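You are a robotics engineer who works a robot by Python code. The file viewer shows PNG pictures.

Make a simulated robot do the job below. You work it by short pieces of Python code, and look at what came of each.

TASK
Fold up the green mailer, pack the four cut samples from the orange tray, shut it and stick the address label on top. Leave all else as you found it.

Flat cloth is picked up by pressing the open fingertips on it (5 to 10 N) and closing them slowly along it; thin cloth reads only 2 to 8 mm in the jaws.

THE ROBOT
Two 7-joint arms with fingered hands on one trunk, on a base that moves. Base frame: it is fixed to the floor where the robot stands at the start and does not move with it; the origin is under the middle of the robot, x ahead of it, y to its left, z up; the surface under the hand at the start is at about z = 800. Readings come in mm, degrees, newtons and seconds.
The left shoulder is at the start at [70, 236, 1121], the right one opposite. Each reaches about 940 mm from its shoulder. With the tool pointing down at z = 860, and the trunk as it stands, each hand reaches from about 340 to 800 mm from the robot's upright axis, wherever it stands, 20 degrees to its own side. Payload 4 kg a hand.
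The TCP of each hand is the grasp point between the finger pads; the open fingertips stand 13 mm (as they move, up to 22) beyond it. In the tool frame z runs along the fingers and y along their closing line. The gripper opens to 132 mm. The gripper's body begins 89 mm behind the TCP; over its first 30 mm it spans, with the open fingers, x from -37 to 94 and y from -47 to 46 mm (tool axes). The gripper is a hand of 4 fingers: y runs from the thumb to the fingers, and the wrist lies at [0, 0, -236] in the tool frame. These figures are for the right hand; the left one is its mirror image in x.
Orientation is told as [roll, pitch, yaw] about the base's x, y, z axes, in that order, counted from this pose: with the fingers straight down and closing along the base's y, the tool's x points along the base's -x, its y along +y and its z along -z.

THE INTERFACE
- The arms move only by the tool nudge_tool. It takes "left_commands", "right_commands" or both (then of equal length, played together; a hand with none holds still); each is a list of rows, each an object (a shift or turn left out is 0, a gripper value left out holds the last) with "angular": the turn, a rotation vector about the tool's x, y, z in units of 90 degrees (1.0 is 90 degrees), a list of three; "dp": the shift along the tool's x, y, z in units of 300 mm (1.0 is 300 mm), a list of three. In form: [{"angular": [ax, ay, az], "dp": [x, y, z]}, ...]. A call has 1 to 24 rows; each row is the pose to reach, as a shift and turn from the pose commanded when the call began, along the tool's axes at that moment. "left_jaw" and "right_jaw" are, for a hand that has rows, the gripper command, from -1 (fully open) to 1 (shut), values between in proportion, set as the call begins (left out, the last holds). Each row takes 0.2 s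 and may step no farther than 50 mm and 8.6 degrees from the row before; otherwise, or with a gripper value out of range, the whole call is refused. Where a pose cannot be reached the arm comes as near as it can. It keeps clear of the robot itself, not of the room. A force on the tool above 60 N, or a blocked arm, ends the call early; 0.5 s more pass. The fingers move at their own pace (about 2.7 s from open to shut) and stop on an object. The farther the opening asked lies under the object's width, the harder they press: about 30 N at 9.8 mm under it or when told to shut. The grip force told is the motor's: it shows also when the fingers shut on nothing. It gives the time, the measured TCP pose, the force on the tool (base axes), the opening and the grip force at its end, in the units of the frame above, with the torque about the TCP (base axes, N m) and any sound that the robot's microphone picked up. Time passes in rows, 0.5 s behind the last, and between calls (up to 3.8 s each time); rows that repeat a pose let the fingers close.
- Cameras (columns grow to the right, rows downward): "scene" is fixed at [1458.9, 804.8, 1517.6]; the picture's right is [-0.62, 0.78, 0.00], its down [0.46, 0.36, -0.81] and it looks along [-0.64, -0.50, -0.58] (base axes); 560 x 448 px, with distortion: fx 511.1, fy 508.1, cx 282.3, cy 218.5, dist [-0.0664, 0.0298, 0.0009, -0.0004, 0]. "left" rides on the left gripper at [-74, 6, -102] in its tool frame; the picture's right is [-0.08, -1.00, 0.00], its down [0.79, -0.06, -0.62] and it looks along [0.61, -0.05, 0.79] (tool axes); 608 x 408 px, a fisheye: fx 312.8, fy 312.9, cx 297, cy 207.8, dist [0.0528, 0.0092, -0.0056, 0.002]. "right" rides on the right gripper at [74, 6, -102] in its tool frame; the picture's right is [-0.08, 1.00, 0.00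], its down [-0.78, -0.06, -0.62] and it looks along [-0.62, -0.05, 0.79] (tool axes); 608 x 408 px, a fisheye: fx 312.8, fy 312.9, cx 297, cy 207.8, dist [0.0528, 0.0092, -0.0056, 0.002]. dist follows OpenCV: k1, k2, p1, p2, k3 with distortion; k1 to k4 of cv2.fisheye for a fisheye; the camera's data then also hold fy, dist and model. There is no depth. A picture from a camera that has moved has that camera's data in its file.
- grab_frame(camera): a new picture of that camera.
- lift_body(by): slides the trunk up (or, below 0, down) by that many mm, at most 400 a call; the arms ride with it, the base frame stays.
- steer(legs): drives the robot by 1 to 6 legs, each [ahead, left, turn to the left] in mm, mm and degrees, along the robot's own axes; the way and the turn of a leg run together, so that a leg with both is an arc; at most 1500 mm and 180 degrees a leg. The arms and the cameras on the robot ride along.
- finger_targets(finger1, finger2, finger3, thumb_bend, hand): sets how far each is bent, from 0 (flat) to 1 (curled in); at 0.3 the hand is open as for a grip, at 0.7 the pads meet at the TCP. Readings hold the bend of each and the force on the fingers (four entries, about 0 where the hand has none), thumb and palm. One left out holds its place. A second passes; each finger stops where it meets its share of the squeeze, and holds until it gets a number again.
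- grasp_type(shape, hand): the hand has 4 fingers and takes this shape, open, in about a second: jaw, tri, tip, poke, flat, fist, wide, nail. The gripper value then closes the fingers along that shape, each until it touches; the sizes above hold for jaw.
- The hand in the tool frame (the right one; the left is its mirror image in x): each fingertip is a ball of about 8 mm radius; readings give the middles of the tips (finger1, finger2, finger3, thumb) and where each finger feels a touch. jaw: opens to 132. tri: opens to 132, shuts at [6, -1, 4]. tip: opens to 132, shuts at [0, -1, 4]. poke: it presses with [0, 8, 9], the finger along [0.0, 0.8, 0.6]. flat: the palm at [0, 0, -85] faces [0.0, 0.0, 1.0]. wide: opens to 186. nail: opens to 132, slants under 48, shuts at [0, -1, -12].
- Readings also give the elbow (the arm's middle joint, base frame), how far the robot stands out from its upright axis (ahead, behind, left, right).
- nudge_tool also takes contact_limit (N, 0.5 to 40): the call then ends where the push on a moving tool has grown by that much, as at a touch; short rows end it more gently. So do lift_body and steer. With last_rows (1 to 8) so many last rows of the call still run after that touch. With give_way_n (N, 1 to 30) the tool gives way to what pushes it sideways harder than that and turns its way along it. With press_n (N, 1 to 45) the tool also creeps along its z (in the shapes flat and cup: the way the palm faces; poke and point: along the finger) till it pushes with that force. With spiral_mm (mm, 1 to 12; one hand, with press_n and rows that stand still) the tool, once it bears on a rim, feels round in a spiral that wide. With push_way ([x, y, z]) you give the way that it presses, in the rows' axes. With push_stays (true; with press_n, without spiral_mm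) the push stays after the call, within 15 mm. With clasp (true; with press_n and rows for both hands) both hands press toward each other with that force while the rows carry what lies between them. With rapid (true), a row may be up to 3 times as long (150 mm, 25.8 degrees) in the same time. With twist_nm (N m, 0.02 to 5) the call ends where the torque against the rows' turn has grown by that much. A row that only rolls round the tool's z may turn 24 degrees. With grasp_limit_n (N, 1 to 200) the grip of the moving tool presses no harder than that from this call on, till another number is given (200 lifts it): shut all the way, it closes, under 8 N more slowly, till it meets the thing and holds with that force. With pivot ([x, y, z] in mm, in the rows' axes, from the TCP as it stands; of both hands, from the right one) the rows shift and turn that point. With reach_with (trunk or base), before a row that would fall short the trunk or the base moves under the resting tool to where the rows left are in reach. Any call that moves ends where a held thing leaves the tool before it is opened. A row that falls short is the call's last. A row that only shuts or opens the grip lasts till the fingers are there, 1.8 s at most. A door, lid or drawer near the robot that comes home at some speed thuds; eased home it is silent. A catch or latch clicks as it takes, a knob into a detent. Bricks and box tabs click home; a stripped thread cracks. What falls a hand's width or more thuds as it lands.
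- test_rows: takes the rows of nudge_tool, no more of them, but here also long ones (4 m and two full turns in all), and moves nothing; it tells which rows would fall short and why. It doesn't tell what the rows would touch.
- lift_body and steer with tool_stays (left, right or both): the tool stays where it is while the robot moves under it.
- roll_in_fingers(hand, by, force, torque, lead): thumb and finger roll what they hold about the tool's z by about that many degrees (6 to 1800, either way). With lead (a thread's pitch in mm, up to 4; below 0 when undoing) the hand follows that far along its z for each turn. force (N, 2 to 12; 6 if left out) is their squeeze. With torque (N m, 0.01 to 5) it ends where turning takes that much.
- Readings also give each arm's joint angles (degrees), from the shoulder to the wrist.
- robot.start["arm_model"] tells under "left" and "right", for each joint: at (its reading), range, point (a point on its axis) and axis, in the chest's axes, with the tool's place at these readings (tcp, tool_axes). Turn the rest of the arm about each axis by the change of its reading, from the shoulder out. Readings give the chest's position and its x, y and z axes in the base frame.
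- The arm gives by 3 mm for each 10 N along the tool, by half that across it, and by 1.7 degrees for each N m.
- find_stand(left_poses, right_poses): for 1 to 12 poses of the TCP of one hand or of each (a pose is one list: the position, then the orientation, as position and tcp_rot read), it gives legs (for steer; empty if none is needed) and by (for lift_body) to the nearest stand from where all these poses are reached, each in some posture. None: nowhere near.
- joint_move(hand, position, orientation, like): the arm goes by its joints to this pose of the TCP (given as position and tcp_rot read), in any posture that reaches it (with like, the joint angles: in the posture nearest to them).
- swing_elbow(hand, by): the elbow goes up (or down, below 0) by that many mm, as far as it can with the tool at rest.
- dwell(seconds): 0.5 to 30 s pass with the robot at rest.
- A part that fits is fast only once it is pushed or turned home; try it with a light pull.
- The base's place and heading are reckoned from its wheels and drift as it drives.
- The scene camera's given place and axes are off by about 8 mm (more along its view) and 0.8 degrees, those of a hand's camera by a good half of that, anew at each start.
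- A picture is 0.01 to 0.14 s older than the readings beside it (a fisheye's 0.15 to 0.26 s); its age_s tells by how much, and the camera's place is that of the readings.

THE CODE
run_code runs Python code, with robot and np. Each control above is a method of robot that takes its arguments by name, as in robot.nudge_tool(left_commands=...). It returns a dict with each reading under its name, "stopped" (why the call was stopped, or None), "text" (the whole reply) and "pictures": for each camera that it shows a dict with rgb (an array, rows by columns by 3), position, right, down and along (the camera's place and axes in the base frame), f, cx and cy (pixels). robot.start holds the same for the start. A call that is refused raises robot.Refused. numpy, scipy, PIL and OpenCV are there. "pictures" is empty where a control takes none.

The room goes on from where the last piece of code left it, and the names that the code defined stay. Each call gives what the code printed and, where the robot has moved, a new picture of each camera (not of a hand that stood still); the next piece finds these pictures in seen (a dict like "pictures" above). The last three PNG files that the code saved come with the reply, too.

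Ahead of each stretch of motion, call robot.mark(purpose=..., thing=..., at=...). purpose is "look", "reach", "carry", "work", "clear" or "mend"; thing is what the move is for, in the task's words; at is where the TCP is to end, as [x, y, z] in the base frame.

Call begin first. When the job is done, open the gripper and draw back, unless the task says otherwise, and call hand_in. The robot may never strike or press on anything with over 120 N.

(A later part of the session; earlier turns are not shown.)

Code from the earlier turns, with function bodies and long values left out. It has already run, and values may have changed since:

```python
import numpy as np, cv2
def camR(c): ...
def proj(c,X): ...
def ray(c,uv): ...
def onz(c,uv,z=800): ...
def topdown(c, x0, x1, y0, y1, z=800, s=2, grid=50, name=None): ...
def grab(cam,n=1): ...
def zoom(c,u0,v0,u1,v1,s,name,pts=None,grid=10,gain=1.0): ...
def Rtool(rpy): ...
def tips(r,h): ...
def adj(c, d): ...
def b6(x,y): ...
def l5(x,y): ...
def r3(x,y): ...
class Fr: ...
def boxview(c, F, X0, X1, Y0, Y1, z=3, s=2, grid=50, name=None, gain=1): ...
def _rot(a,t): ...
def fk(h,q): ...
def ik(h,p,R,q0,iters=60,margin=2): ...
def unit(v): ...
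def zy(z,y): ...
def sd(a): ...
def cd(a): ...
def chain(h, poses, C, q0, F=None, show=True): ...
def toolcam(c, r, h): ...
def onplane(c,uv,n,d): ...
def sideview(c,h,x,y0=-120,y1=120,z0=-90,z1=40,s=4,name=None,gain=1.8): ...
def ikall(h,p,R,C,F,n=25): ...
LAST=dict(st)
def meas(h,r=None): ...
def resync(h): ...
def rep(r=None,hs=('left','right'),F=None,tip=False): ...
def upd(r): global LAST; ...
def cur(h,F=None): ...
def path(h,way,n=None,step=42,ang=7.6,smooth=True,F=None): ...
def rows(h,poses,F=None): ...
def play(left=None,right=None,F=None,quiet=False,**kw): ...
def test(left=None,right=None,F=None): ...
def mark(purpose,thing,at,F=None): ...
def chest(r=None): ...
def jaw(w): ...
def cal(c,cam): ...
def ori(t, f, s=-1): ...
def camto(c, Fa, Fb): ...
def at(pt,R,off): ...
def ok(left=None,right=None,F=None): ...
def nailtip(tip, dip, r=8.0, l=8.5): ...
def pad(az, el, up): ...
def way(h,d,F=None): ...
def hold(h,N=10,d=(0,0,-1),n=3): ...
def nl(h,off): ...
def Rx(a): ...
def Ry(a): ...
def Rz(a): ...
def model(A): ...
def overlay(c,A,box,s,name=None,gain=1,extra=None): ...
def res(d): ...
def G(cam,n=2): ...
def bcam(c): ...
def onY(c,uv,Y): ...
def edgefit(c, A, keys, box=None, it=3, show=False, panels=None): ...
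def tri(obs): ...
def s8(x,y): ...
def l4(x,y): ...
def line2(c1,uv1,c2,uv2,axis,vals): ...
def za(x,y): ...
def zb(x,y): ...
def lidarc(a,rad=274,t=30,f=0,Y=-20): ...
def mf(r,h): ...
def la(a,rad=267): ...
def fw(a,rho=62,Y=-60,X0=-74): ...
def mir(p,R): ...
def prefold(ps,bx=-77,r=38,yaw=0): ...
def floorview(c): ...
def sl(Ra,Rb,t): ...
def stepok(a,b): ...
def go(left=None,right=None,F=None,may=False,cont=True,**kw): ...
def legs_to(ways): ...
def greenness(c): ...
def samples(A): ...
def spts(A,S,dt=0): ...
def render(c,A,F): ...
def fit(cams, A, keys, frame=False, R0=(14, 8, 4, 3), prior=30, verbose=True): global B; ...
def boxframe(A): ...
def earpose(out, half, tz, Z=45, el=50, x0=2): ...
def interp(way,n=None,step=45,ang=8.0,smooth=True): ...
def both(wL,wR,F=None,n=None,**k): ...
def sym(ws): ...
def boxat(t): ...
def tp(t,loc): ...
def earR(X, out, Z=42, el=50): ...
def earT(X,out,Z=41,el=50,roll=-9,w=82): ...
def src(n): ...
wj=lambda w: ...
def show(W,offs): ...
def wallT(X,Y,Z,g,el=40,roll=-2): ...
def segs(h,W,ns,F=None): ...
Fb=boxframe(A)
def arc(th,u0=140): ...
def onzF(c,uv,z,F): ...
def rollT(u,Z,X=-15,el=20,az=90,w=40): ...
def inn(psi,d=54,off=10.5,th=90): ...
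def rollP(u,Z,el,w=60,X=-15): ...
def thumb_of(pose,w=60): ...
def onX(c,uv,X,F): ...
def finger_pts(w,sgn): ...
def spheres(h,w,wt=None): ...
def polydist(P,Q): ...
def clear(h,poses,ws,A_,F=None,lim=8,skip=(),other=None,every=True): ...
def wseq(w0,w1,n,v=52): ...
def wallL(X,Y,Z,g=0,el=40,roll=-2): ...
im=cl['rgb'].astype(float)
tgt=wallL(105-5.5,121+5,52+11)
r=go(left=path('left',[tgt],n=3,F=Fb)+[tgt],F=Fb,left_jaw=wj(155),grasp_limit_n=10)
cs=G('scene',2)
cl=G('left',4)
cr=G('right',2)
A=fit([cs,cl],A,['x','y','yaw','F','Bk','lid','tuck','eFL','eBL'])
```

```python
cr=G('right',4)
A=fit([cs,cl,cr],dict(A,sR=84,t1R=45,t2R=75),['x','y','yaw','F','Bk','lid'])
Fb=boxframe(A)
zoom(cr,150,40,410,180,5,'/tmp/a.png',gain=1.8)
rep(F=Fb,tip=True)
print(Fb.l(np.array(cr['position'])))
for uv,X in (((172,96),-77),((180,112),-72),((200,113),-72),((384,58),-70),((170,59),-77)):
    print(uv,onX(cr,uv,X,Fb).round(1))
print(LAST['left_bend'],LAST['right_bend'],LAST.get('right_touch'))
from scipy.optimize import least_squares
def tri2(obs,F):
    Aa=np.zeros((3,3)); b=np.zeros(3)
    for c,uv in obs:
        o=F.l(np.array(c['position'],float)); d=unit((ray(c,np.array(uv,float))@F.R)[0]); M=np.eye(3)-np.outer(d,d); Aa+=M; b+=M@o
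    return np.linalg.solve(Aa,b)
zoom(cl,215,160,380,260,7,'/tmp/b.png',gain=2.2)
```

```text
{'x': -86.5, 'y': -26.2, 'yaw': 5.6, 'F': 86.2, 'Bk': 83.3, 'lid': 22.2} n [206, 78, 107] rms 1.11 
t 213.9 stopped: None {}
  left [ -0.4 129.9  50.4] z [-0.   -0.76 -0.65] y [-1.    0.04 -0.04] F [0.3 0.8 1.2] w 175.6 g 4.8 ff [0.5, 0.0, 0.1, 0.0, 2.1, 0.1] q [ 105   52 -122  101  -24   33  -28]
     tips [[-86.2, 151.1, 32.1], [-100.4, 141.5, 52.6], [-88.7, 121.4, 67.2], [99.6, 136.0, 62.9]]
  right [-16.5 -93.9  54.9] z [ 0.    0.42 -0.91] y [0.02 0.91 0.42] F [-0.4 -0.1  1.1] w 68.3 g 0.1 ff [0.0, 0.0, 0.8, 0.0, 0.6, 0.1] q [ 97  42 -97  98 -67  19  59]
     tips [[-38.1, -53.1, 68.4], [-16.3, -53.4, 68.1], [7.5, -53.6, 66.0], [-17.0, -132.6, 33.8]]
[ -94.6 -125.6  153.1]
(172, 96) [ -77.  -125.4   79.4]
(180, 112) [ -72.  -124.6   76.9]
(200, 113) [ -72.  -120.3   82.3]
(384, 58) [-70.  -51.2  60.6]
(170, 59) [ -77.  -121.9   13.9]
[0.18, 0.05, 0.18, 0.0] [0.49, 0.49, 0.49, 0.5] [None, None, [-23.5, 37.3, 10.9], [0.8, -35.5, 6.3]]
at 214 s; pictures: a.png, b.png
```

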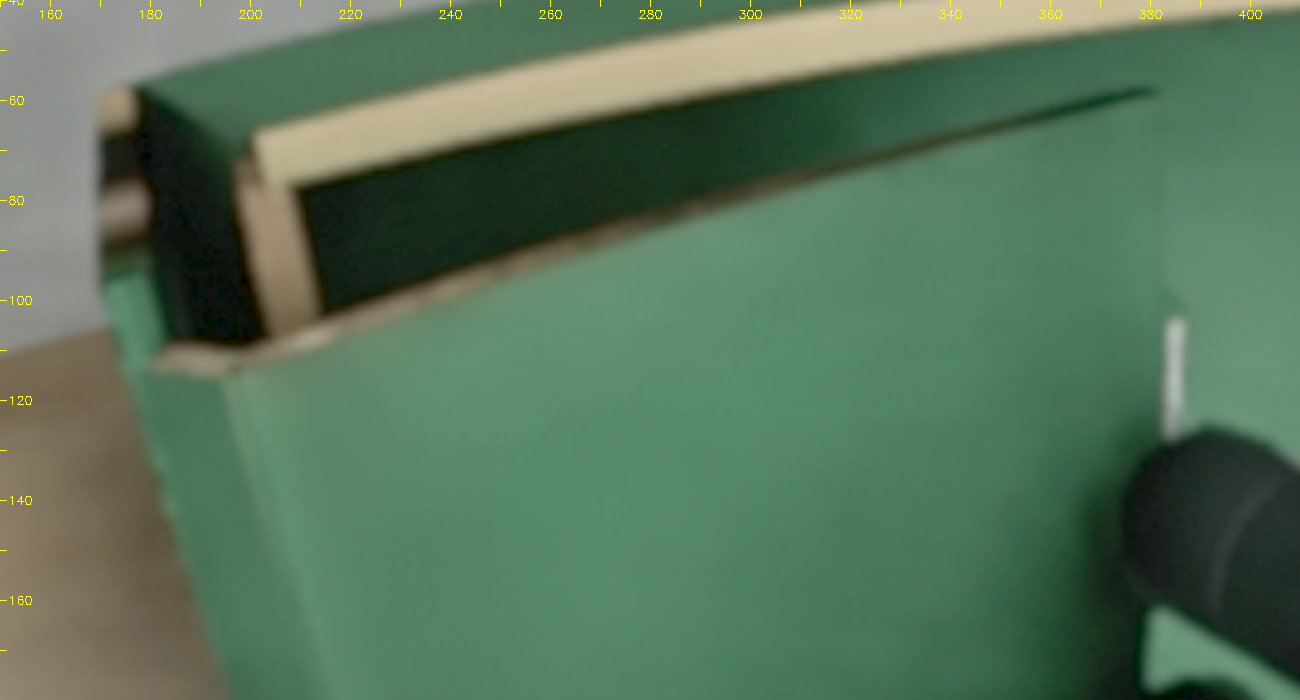

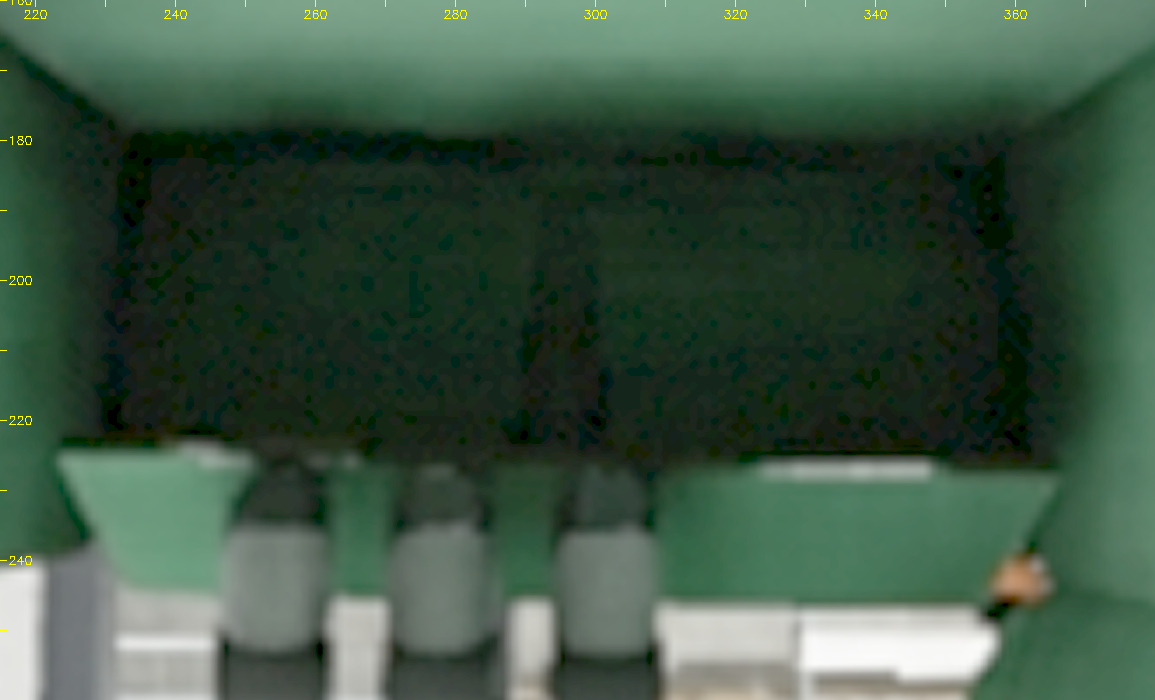

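```python
def PS(P,S,X=-15):
    P=np.array(P,float); S=np.array(S,float); d=S-P; w=np.hypot(*d)-17.5; el=np.degrees(np.arctan2(d[0],-d[1]))-0.7
    return rollP(*P,el,w,X),w,el
tgt,w,el=PS(inn(128,d=61,th=88.5),(11.5,25),X=-16); print(tgt[0],w,el,inn(128,d=61,th=88.5))
mark('work','right side panel of the mailer',tgt[0],Fb)
r=go(right=path('right',[tgt],n=3,F=Fb),F=Fb,right_jaw=wj(w))
rep(F=Fb,tip=True); print(r['right_fingertips'],r.get('right_touch'))
cr=G('right',3); cl=G('left',4)
zoom(cr,120,30,460,260,4,'/tmp/a.png',gain=1.6)
zoom(cl,215,160,380,260,7,'/tmp/b.png',gain=2.2)
```

```text
[-16.  -96.7  44.6] 59.68388621933765 66.13551317066343 (np.float64(-59.461270096926725), np.float64(55.36199002289991))
t 215.0 stopped: None {}
  right [-15.6 -96.4  45. ] z [-0.    0.4  -0.92] y [0.   0.92 0.4 ] F [-0.6 -3.6  0.5] w 57.2 g 4.9 ff [0.3, 0.6, 0.3, 0.1, 4.0, 0.1] q [ 97  41 -98  97 -67  18  57]
t 215.0 stopped: None {}
  left [ -0.6 130.2  50.5] z [-0.   -0.76 -0.65] y [-1.    0.04 -0.04] F [0.3 2.5 2.2] w 171.5 g 4.5 ff [0.4, 0.0, 0.7, 0.0, 2.6, 0.1] q [ 105   52 -122  101  -24   33  -28]
     tips [[-83.8, 149.4, 30.6], [-95.7, 140.0, 52.6], [-86.9, 120.0, 64.8], [96.0, 135.6, 62.3]]
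  right [-15.6 -96.4  45. ] z [-0.    0.4  -0.92] y [0.   0.92 0.4 ] F [-0.6 -3.6  0.5] w 57.2 g 4.9 ff [0.3, 0.6, 0.3, 0.1, 4.0, 0.1] q [ 97  41 -98  97 -67  18  57]
     tips [[-38.8, -60.5, 55.1], [-15.2, -60.1, 55.5], [7.4, -61.1, 54.5], [-15.9, -130.6, 27.0]]
[[23.3, 36.9, 5.1], [-0.3, 37.5, 4.8], [-22.9, 36.2, 5.2], [0.2, -38.5, 2.9]] [None, [0.3, 31.1, 10.7], [-22.7, 31.7, 9.6], [0.3, -31.3, 5.9]]
at 215 s; pictures: scene, right, left, a.png, b.png
```

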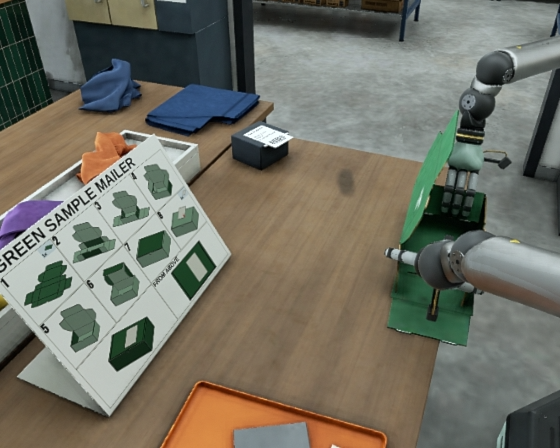

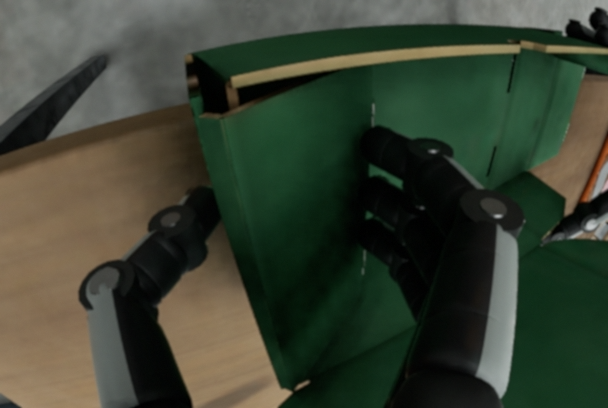

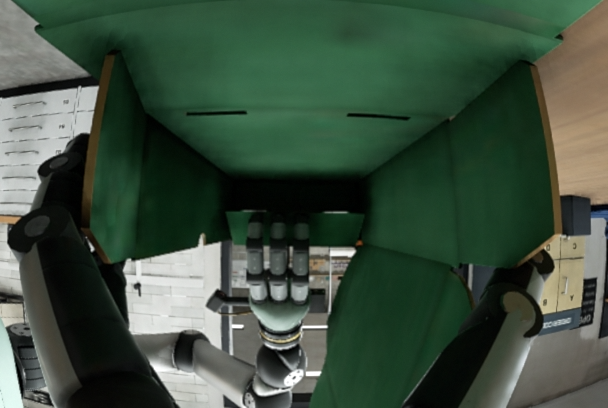

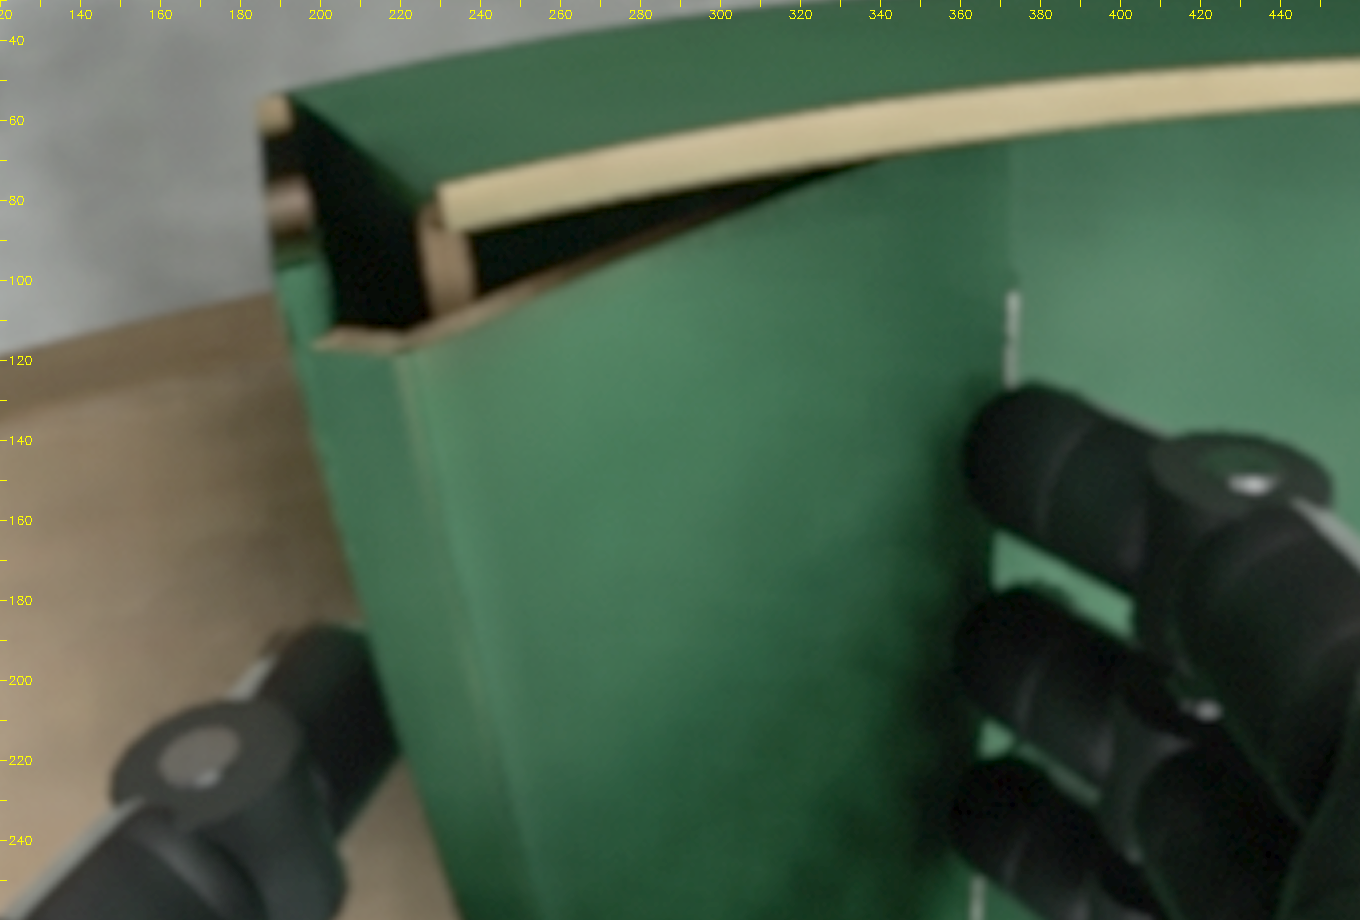

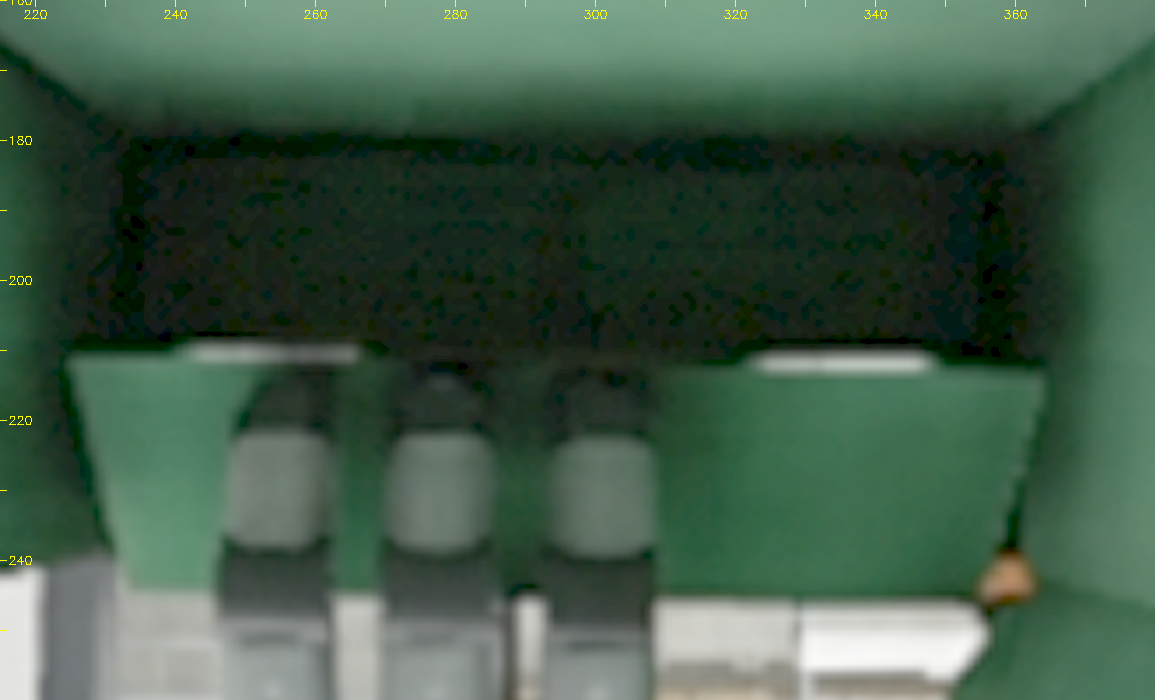

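```python
mid,_,_=PS(inn(142,d=60,th=88.5),(10.5,23),X=-16)
tgt,w,el=PS(inn(156,d=59,th=89),(10,22),X=-16); print(tgt[0],w,el,inn(156,d=59,th=89))
r=go(right=path('right',[mid,tgt],n=3,F=Fb),F=Fb,right_jaw=wj(w))
rep(F=Fb,tip=True); print(r['right_fingertips'],r.get('right_touch'))
cr=G('right',3); cl=G('left',4)
zoom(cr,120,30,460,260,4,'/tmp/a.png',gain=1.6)
zoom(cl,215,160,380,260,7,'/tmp/b.png',gain=2.2)
```

```text
[ -16.  -104.8   32. ] 33.51689055098515 77.39048539419127 (np.float64(-39.91873816119325), np.float64(32.528186068142375))
t 216.3 stopped: None {}
  right [ -15.1 -104.    33.9] z [-0.01  0.21 -0.98] y [0.   0.98 0.21] F [-0.9  0.3  1.2] w 44.6 g 5.9 ff [0.4, 0.8, 0.3, 0.0, 0.9, 0.0] q [ 101   34 -103   96  -72   15   61]
t 216.3 stopped: None {}
  left [ -0.5 130.5  50.3] z [-0.   -0.76 -0.65] y [-1.    0.04 -0.04] F [-0.3  0.1  1.7] w 170.8 g 5.4 ff [0.4, 0.0, 0.7, 0.1, 2.5, 0.1] q [ 105   52 -122  101  -24   33  -28]
     tips [[-83.7, 149.7, 30.4], [-95.6, 140.4, 52.5], [-83.6, 119.2, 64.1], [97.5, 136.2, 61.7]]
  right [ -15.1 -104.    33.9] z [-0.01  0.21 -0.98] y [0.   0.98 0.21] F [-0.9  0.3  1.2] w 44.6 g 5.9 ff [0.4, 0.8, 0.3, 0.0, 0.9, 0.0] q [ 101   34 -103   96  -72   15   61]
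     tips [[-37.9, -73.9, 35.4], [-15.5, -73.7, 35.6], [7.3, -73.6, 36.0], [-15.6, -131.8, 24.8]]
[[22.8, 29.7, 5.0], [0.4, 30.0, 4.8], [-22.4, 30.2, 4.3], [0.4, -29.1, 3.0]] [[22.7, 23.0, 8.4], [-0.1, 23.3, 8.2], [-23.2, 23.7, 6.6], [0.7, -21.3, 3.4]]
at 217 s; pictures: scene, right, a.png, b.png
```

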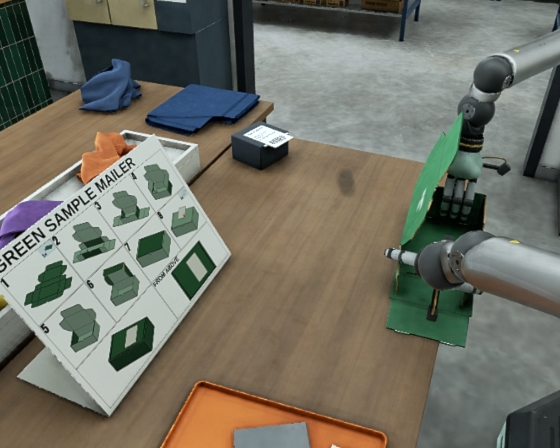

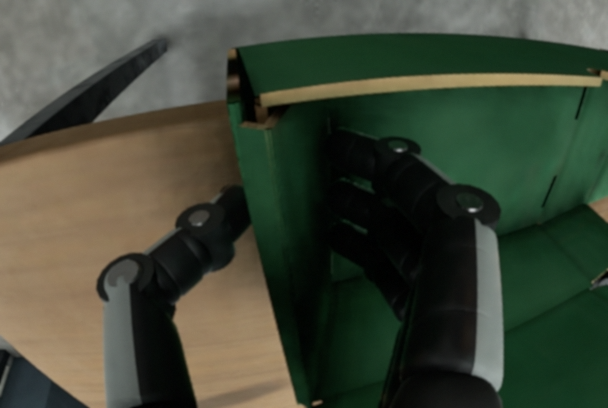

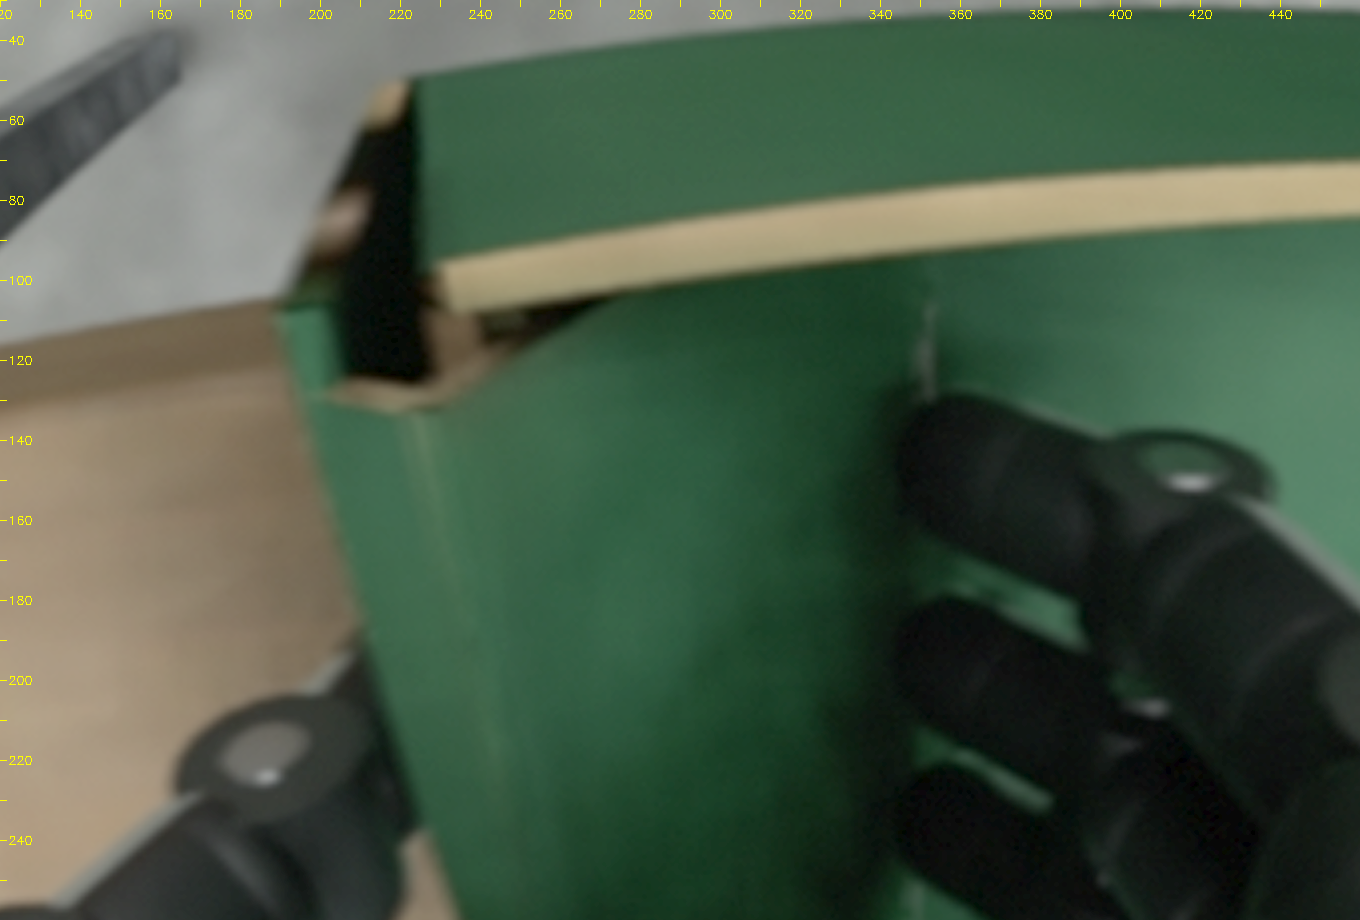

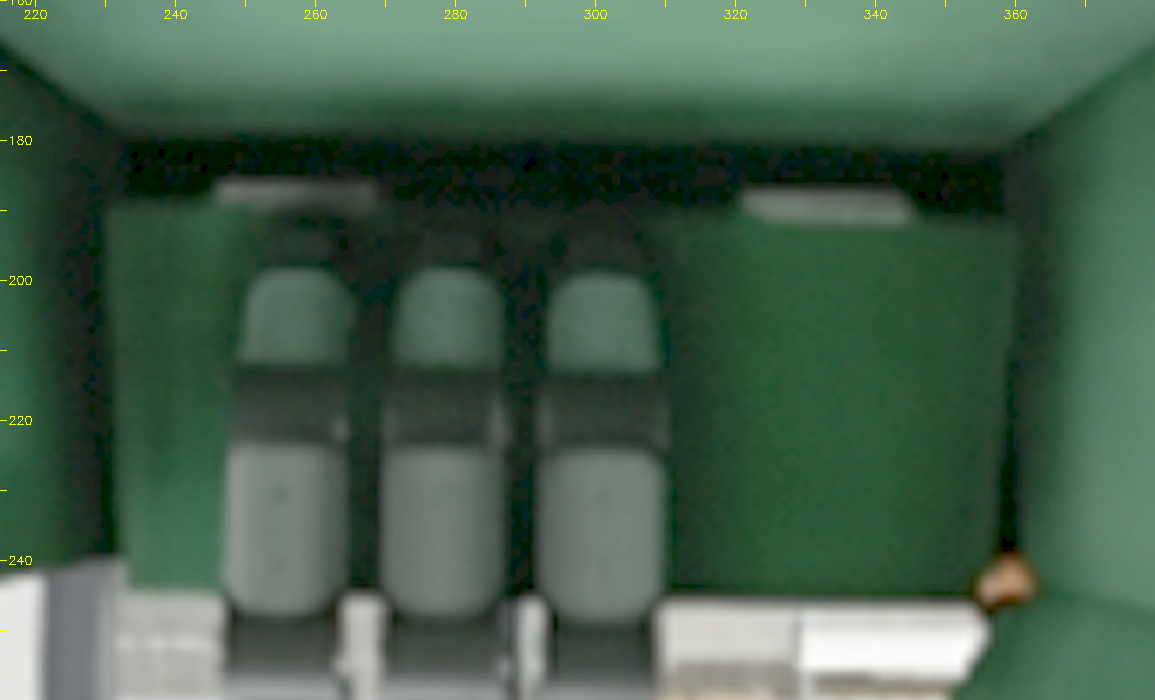

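```python
mid,_,_=PS(inn(168,d=58,th=89.5),(9.8,23),X=-16)
tgt,w,el=PS((-17,23.5),(9.5,23.5),X=-16); print(tgt[0],w,el)
r=go(right=path('right',[mid,tgt],n=8,F=Fb)+[tgt],F=Fb,right_jaw=1,grasp_limit_n=18)
rep(F=Fb,tip=True); print(r['right_fingertips'],r.get('right_touch')); print([l for l in r['text'].split('\n') if 'sound' in l or 'click' in l or 'hear' in l])
cr=G('right',3); cl=G('left',4)
zoom(cr,170,30,400,260,5,'/tmp/a.png',gain=1.6)
zoom(cl,215,160,380,260,7,'/tmp/b.png',gain=2.2)
```

```text
[ -16.  -115.1   28.3] 9.0 89.3
t 220.5 stopped: None {}
  right [ -16.  -112.6   29.1] z [-0.    0.01 -1.  ] y [-0.    1.    0.01] F [0.6 2.7 0.8] w 10.4 g 17.5 ff [5.0, 4.5, 4.6, 0.0, 11.6, 0.1] q [ 109   25 -115   95  -71   16   66]
t 220.5 stopped: None {}
  left [ -0.8 129.8  50. ] z [-0.01 -0.76 -0.65] y [-1.    0.04 -0.04] F [0.  0.1 2.6] w 165.8 g 5.0 ff [0.5, 0.0, 0.9, 0.0, 2.6, 0.0] q [ 105   52 -122  101  -24   33  -28]
     tips [[-80.3, 147.7, 29.1], [-92.3, 138.8, 50.4], [-82.3, 117.2, 63.7], [93.6, 133.1, 60.7]]
  right [ -16.  -112.6   29.1] z [-0.    0.01 -1.  ] y [-0.    1.    0.01] F [0.6 2.7 0.8] w 10.4 g 17.5 ff [5.0, 4.5, 4.6, 0.0, 11.6, 0.1] q [ 109   25 -115   95  -71   16   66]
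     tips [[-39.4, -101.8, 24.5], [-15.5, -101.5, 24.9], [7.2, -101.9, 24.9], [-16.3, -123.9, 26.9]]
[[23.4, 10.8, 4.8], [-0.5, 11.0, 4.3], [-23.2, 10.5, 4.2], [0.4, -11.4, 2.1]] [[24.0, 4.4, 3.9], [0.3, 5.5, 3.8], [-22.7, 4.9, 4.0], [0.8, -4.2, 2.2]]
[]
at 221 s; pictures: scene, right, left, a.png, b.png
```

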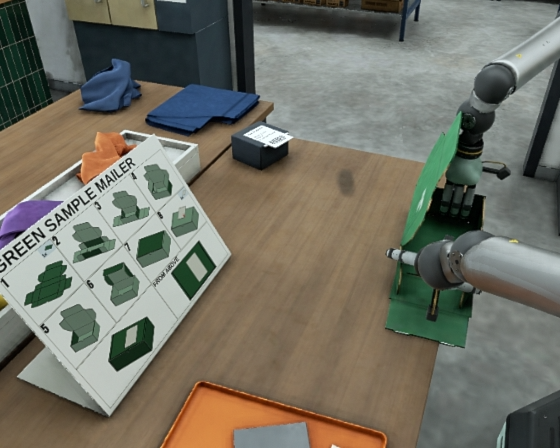

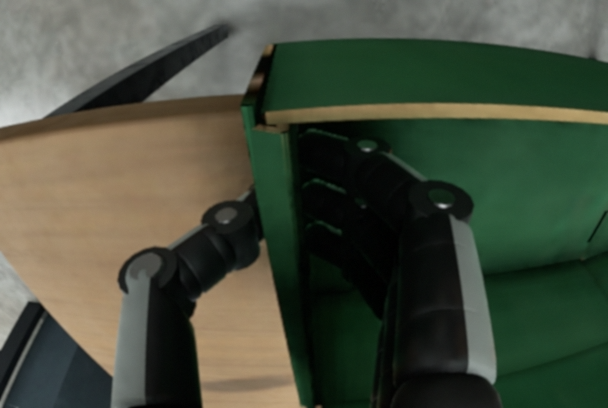

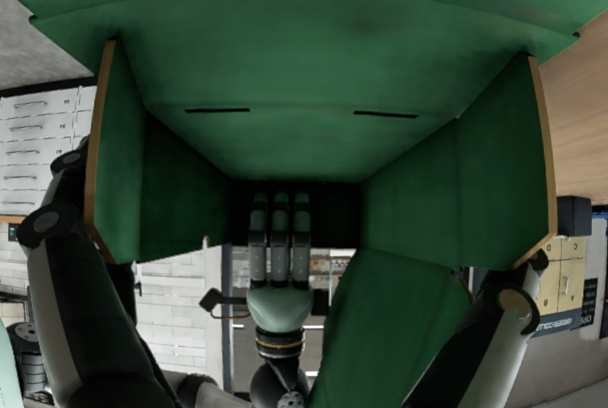

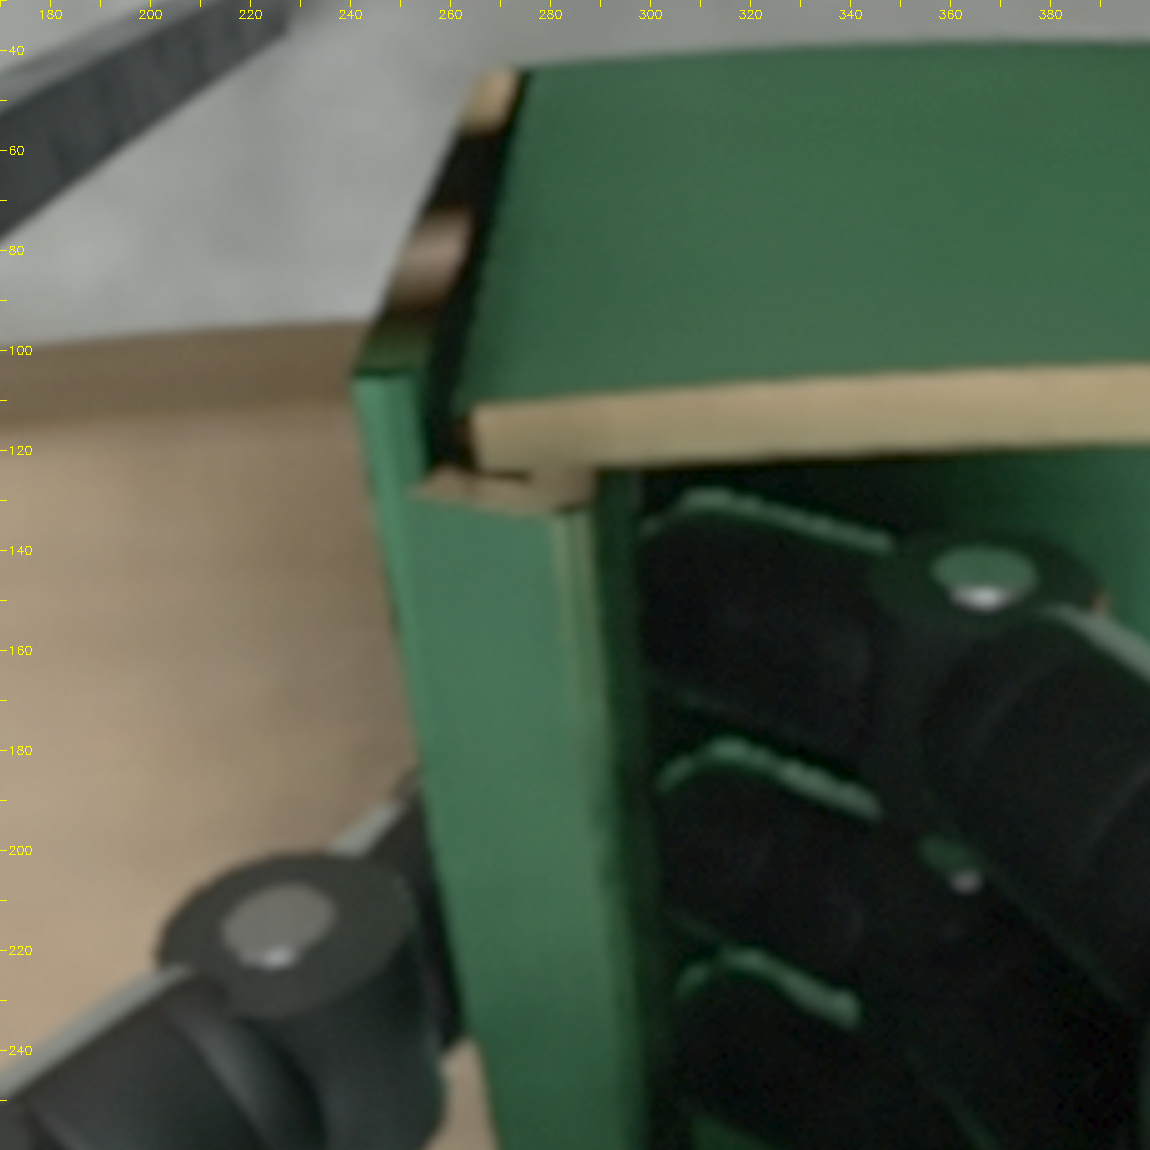

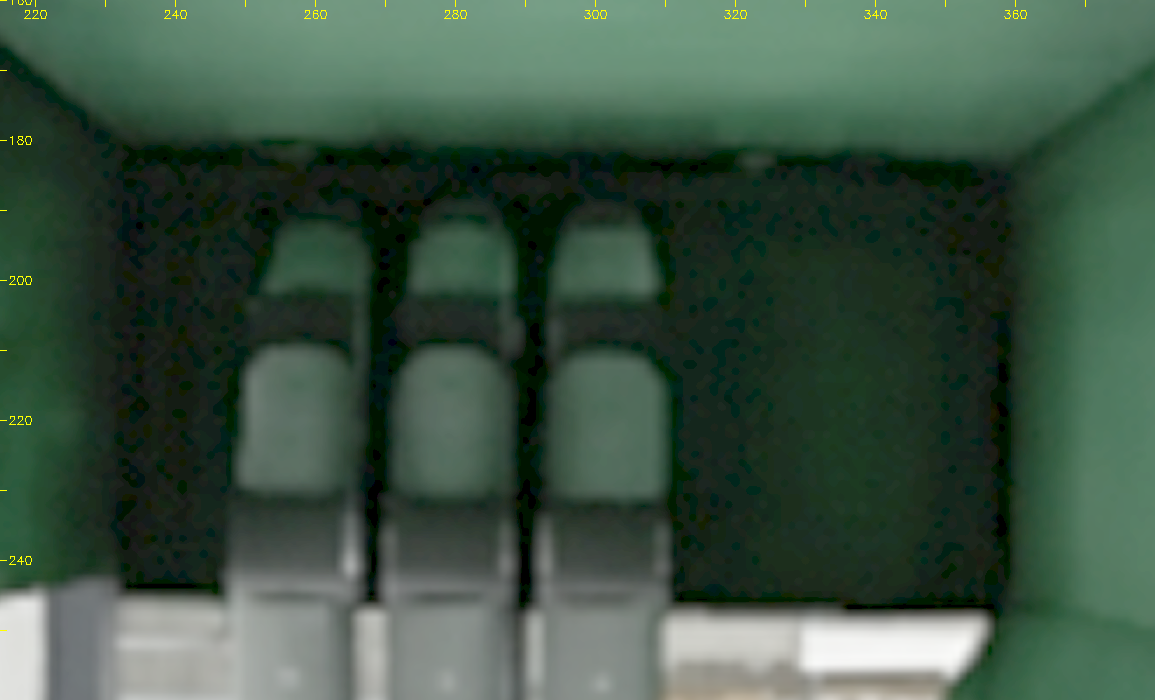

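```python
print(r['text'])
ims=[robot.grab_frame(camera='left')['pictures']['left']['rgb'].astype(float) for i in range(16)]
im=np.mean(ims,0)
zoom(np.clip(im*7,0,255).astype(np.uint8),225,168,365,208,9,'/tmp/b.png',gain=1.2)
cr=G('right',4)
print(Fb.l(np.array(cr['position'])))
for uv,X in (((240.5,105),-77),((253,105),-77),((252,129),-72.5),((281,132),-72.5),((288,131),-72.5),((265,111),-78),((275,44),-78)):
    print(uv,onX(cr,uv,X,Fb).round(1))
```

```text
time: 220.5
left_position: [698.3, 549.7, 850.0]
left_tcp_rot: [-3.4, 49.1, 15.1]
left_wrist_force: [0.1, 0.0, 2.6]
left_moment: [-0.17, -0.11, -0.05]
left_gripper_width: 165.8
left_gripper_force: 5.0
left_shape: wide
left_bend: [0.24, 0.13, 0.24, 0.0]
left_finger forces: [0.5, 0.0, 0.9, 0.0, 2.6, 0.0]
left_fingertips: [[-22.9, 80.9, 0.7], [-0.3, 91.7, -6.4], [23.3, 80.2, 1.2], [0.5, -94.6, -10.1]]
left_touch: [[-23.8, 56.0, -45.2], -, [23.5, 71.4, -6.1], [-3.7, -74.0, -32.9]]
left_joint angles: [104.6, 51.6, -122.4, 100.9, -24.3, 32.9, -28.1]
left_elbow: [981.3, 905.2, 1166.8]
right_position: [465.5, 480.5, 829.1]
right_tcp_rot: [0.7, 0.2, -69.7]
right_wrist_force: [2.7, 0.4, 0.8]
right_moment: [0.03, -0.07, -0.01]
right_gripper_width: 10.4
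right_gripper_force: 17.5
right_shape: wide
right_bend: [0.68, 0.68, 0.69, 0.68]
right_finger forces: [5.0, 4.5, 4.6, 0.0, 11.6, 0.1]
right_fingertips: [[23.4, 10.8, 4.8], [-0.5, 11.0, 4.3], [-23.2, 10.5, 4.2], [0.4, -11.4, 2.1]]
right_touch: [[24.0, 4.4, 3.9], [0.3, 5.5, 3.8], [-22.7, 4.9, 4.0], [0.8, -4.2, 2.2]]
right_joint angles: [109.3, 24.8, -115.1, 94.8, -71.1, 16.3, 66.2]
right_elbow: [200.7, 572.3, 1217.9]
right joints allow a turn about the tool's z of: [110.0, -250.0]
trunk travel left (down, up): [-601.0, 339.0]
robot x, y, heading: [420.7, 1048.1, -72.4]
stands out: [665.0, 288.0, 575.0, 433.0]
chest position: [424.1, 1043.6, 1123.1]
chest axes: [[0.3025, -0.9532, -0.0037], [0.9532, 0.3025, -0.0007], [0.0018, -0.0033, 1.0]]
[ -94.6 -103.3  132.7]
(240.5, 105) [ -77.  -114.2   79.9]
(253, 105) [ -77.  -111.8   80.6]
(252, 129) [ -72.5 -112.6   80.6]
(281, 132) [ -72.5 -107.3   83. ]
(288, 131) [ -72.5 -106.1   82.8]
(265, 111) [ -78.  -109.1   86.9]
(275, 44) [ -78.  -111.4   17.4]
at 221 s; pictures: b.png
```

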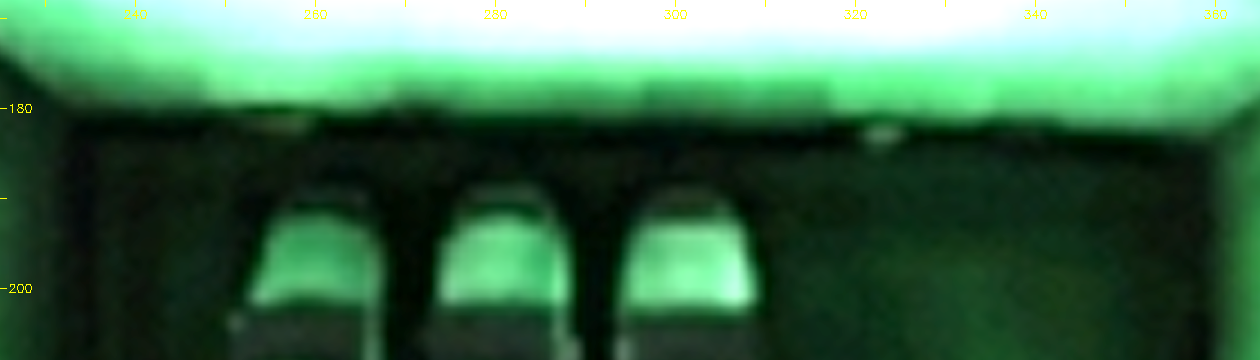

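```python
def snd(r):
    s=[l for l in r['text'].split('\n') if any(k in l.lower() for k in ('sound','click','heard','thud','crack'))]
    print('SOUND:',s)
resync('right')
r=play(right=[cur('right',Fb)]*6,F=Fb,press_n=16)
snd(r); rep(F=Fb,tip=True,hs=['right'])
cr=G('right',3)
zoom(cr,200,30,360,200,6,'/tmp/a.png',gain=1.6)
im=np.mean([robot.grab_frame(camera='left')['pictures']['left']['rgb'].astype(float) for i in range(10)],0)
zoom(np.clip(im*7,0,255).astype(np.uint8),225,168,365,208,9,'/tmp/b.png',gain=1.2)
```

```text
t 222.2 stopped: None {}
  right [ -15.7 -112.8   25.5] z [ 0.    0.01 -1.  ] y [-0.    1.    0.01] F [-2.2  0.8 16.6] w 10.8 g 18.4 ff [5.9, 5.8, 5.7, 0.0, 16.9, 0.0] q [ 109   25 -115   94  -71   16   66]
SOUND: []
t 222.2 stopped: None {}
  right [ -15.7 -112.8   25.5] z [ 0.    0.01 -1.  ] y [-0.    1.    0.01] F [-2.2  0.8 16.6] w 10.8 g 18.4 ff [5.9, 5.8, 5.7, 0.0, 16.9, 0.0] q [ 109   25 -115   94  -71   16   66]
     tips [[-39.2, -102.0, 20.8], [-15.3, -101.7, 21.3], [7.4, -102.1, 21.5], [-15.7, -123.2, 23.2]]
at 222 s; pictures: scene, right, left, a.png, b.png
```

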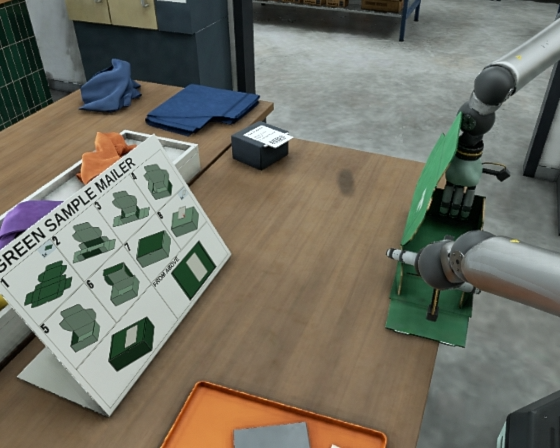

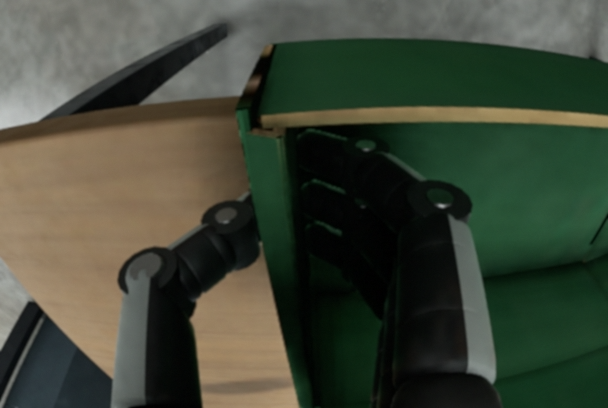

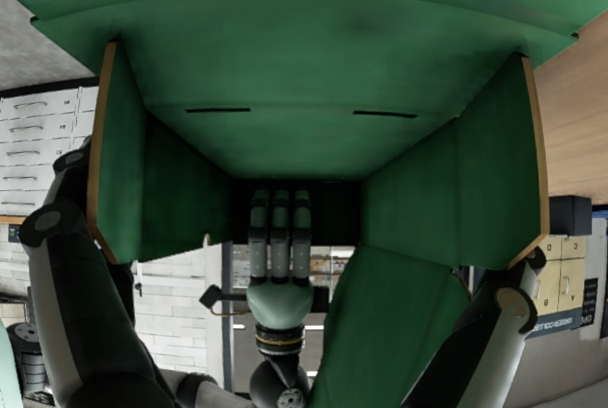

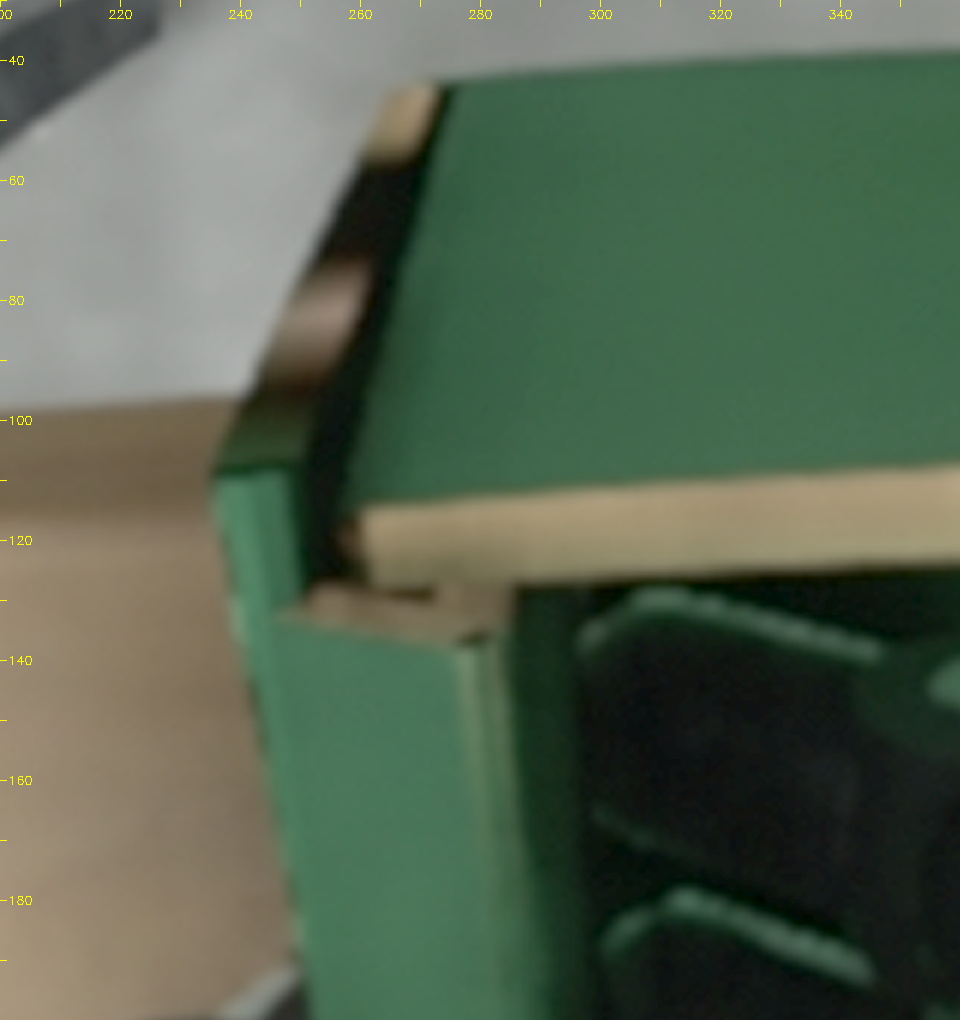

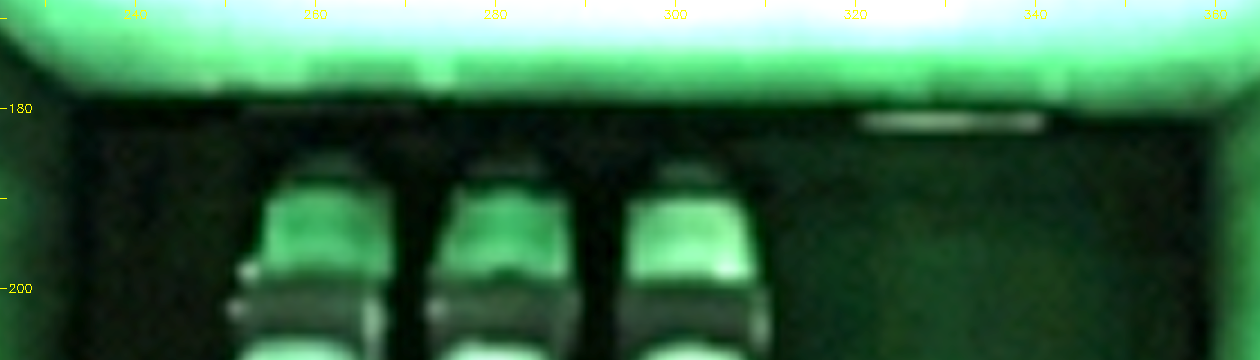

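```python
p,R=cur('right',Fb); print(p)
c0=Fb.l(tips(LAST,'right')); piv=(c0[1]+c0[3])/2; piv[0]=p[0]
off=R.T@(piv-(p+[0,0,4.5]))
W=[]
for a in (0,4,8,12,16,20,20):
    Rn=Rx(-a)@R; W.append((piv-[0,0,2.5]-Rn@off,Rn))
print(W[-1][0],W[-1][1][:,2])
clear('right',W[-1:],10,dict(A,sR=90,t1R=90,t2R=90,Bk=89,F=90),skip=('sR','iR','eFR','eBR'))
r=go(right=W,F=Fb,right_jaw=1,grasp_limit_n=30)
snd(r); rep(F=Fb,tip=True); print(r.get('right_touch'))
cr=G('right',3)
zoom(cr,130,30,330,200,6,'/tmp/a.png',gain=1.6)
im=np.mean([robot.grab_frame(camera='left')['pictures']['left']['rgb'].astype(float) for i in range(10)],0)
zoom(np.clip(im*7,0,255).astype(np.uint8),225,168,365,208,9,'/tmp/b.png',gain=1.2)
```

```text
[ -15.4 -112.8   20.5]
[ -15.4 -111.9   22.5] [ 0.  -0.3 -0.9]
0 [ -15 -112   22] w10 base:f1.0 3; lid:wrist 2; tuck:wrist -25; table:f1.0 5
t 223.9 stopped: None {}
  right [ -15.6 -110.    25.4] z [-0.   -0.32 -0.95] y [ 0.    0.95 -0.32] F [-1.5  4.2 10.3] w 11.3 g 30.3 ff [11.1, 10.9, 10.3, 0.0, 28.1, 0.0] q [ 115    5 -128   88  -74   21   73]
SOUND: []
t 223.9 stopped: None {}
  left [ -1.8 129.5  50.5] z [-0.01 -0.76 -0.65] y [-1.    0.04 -0.04] F [-0.1  0.8  4.3] w 162.9 g 4.5 ff [0.7, 0.1, 1.7, 0.1, 3.1, 0.1] q [ 105   52 -122  101  -24   33  -28]
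     tips [[-78.6, 146.0, 27.8], [-92.1, 136.9, 49.3], [-82.6, 116.0, 63.9], [92.5, 132.4, 60.3]]
  right [ -15.6 -110.    25.4] z [-0.   -0.32 -0.95] y [ 0.    0.95 -0.32] F [-1.5  4.2 10.3] w 11.3 g 30.3 ff [11.1, 10.9, 10.3, 0.0, 28.1, 0.0] q [ 115    5 -128   88  -74   21   73]
     tips [[-38.2, -101.6, 19.2], [-15.0, -102.4, 19.6], [6.9, -102.4, 19.8], [-15.9, -123.3, 27.3]]
[[23.9, 4.3, 5.5], [-0.6, 4.6, 4.0], [-22.6, 3.9, 3.9], [0.0, -6.5, 1.0]]
at 224 s; pictures: scene, right, a.png, b.png
```

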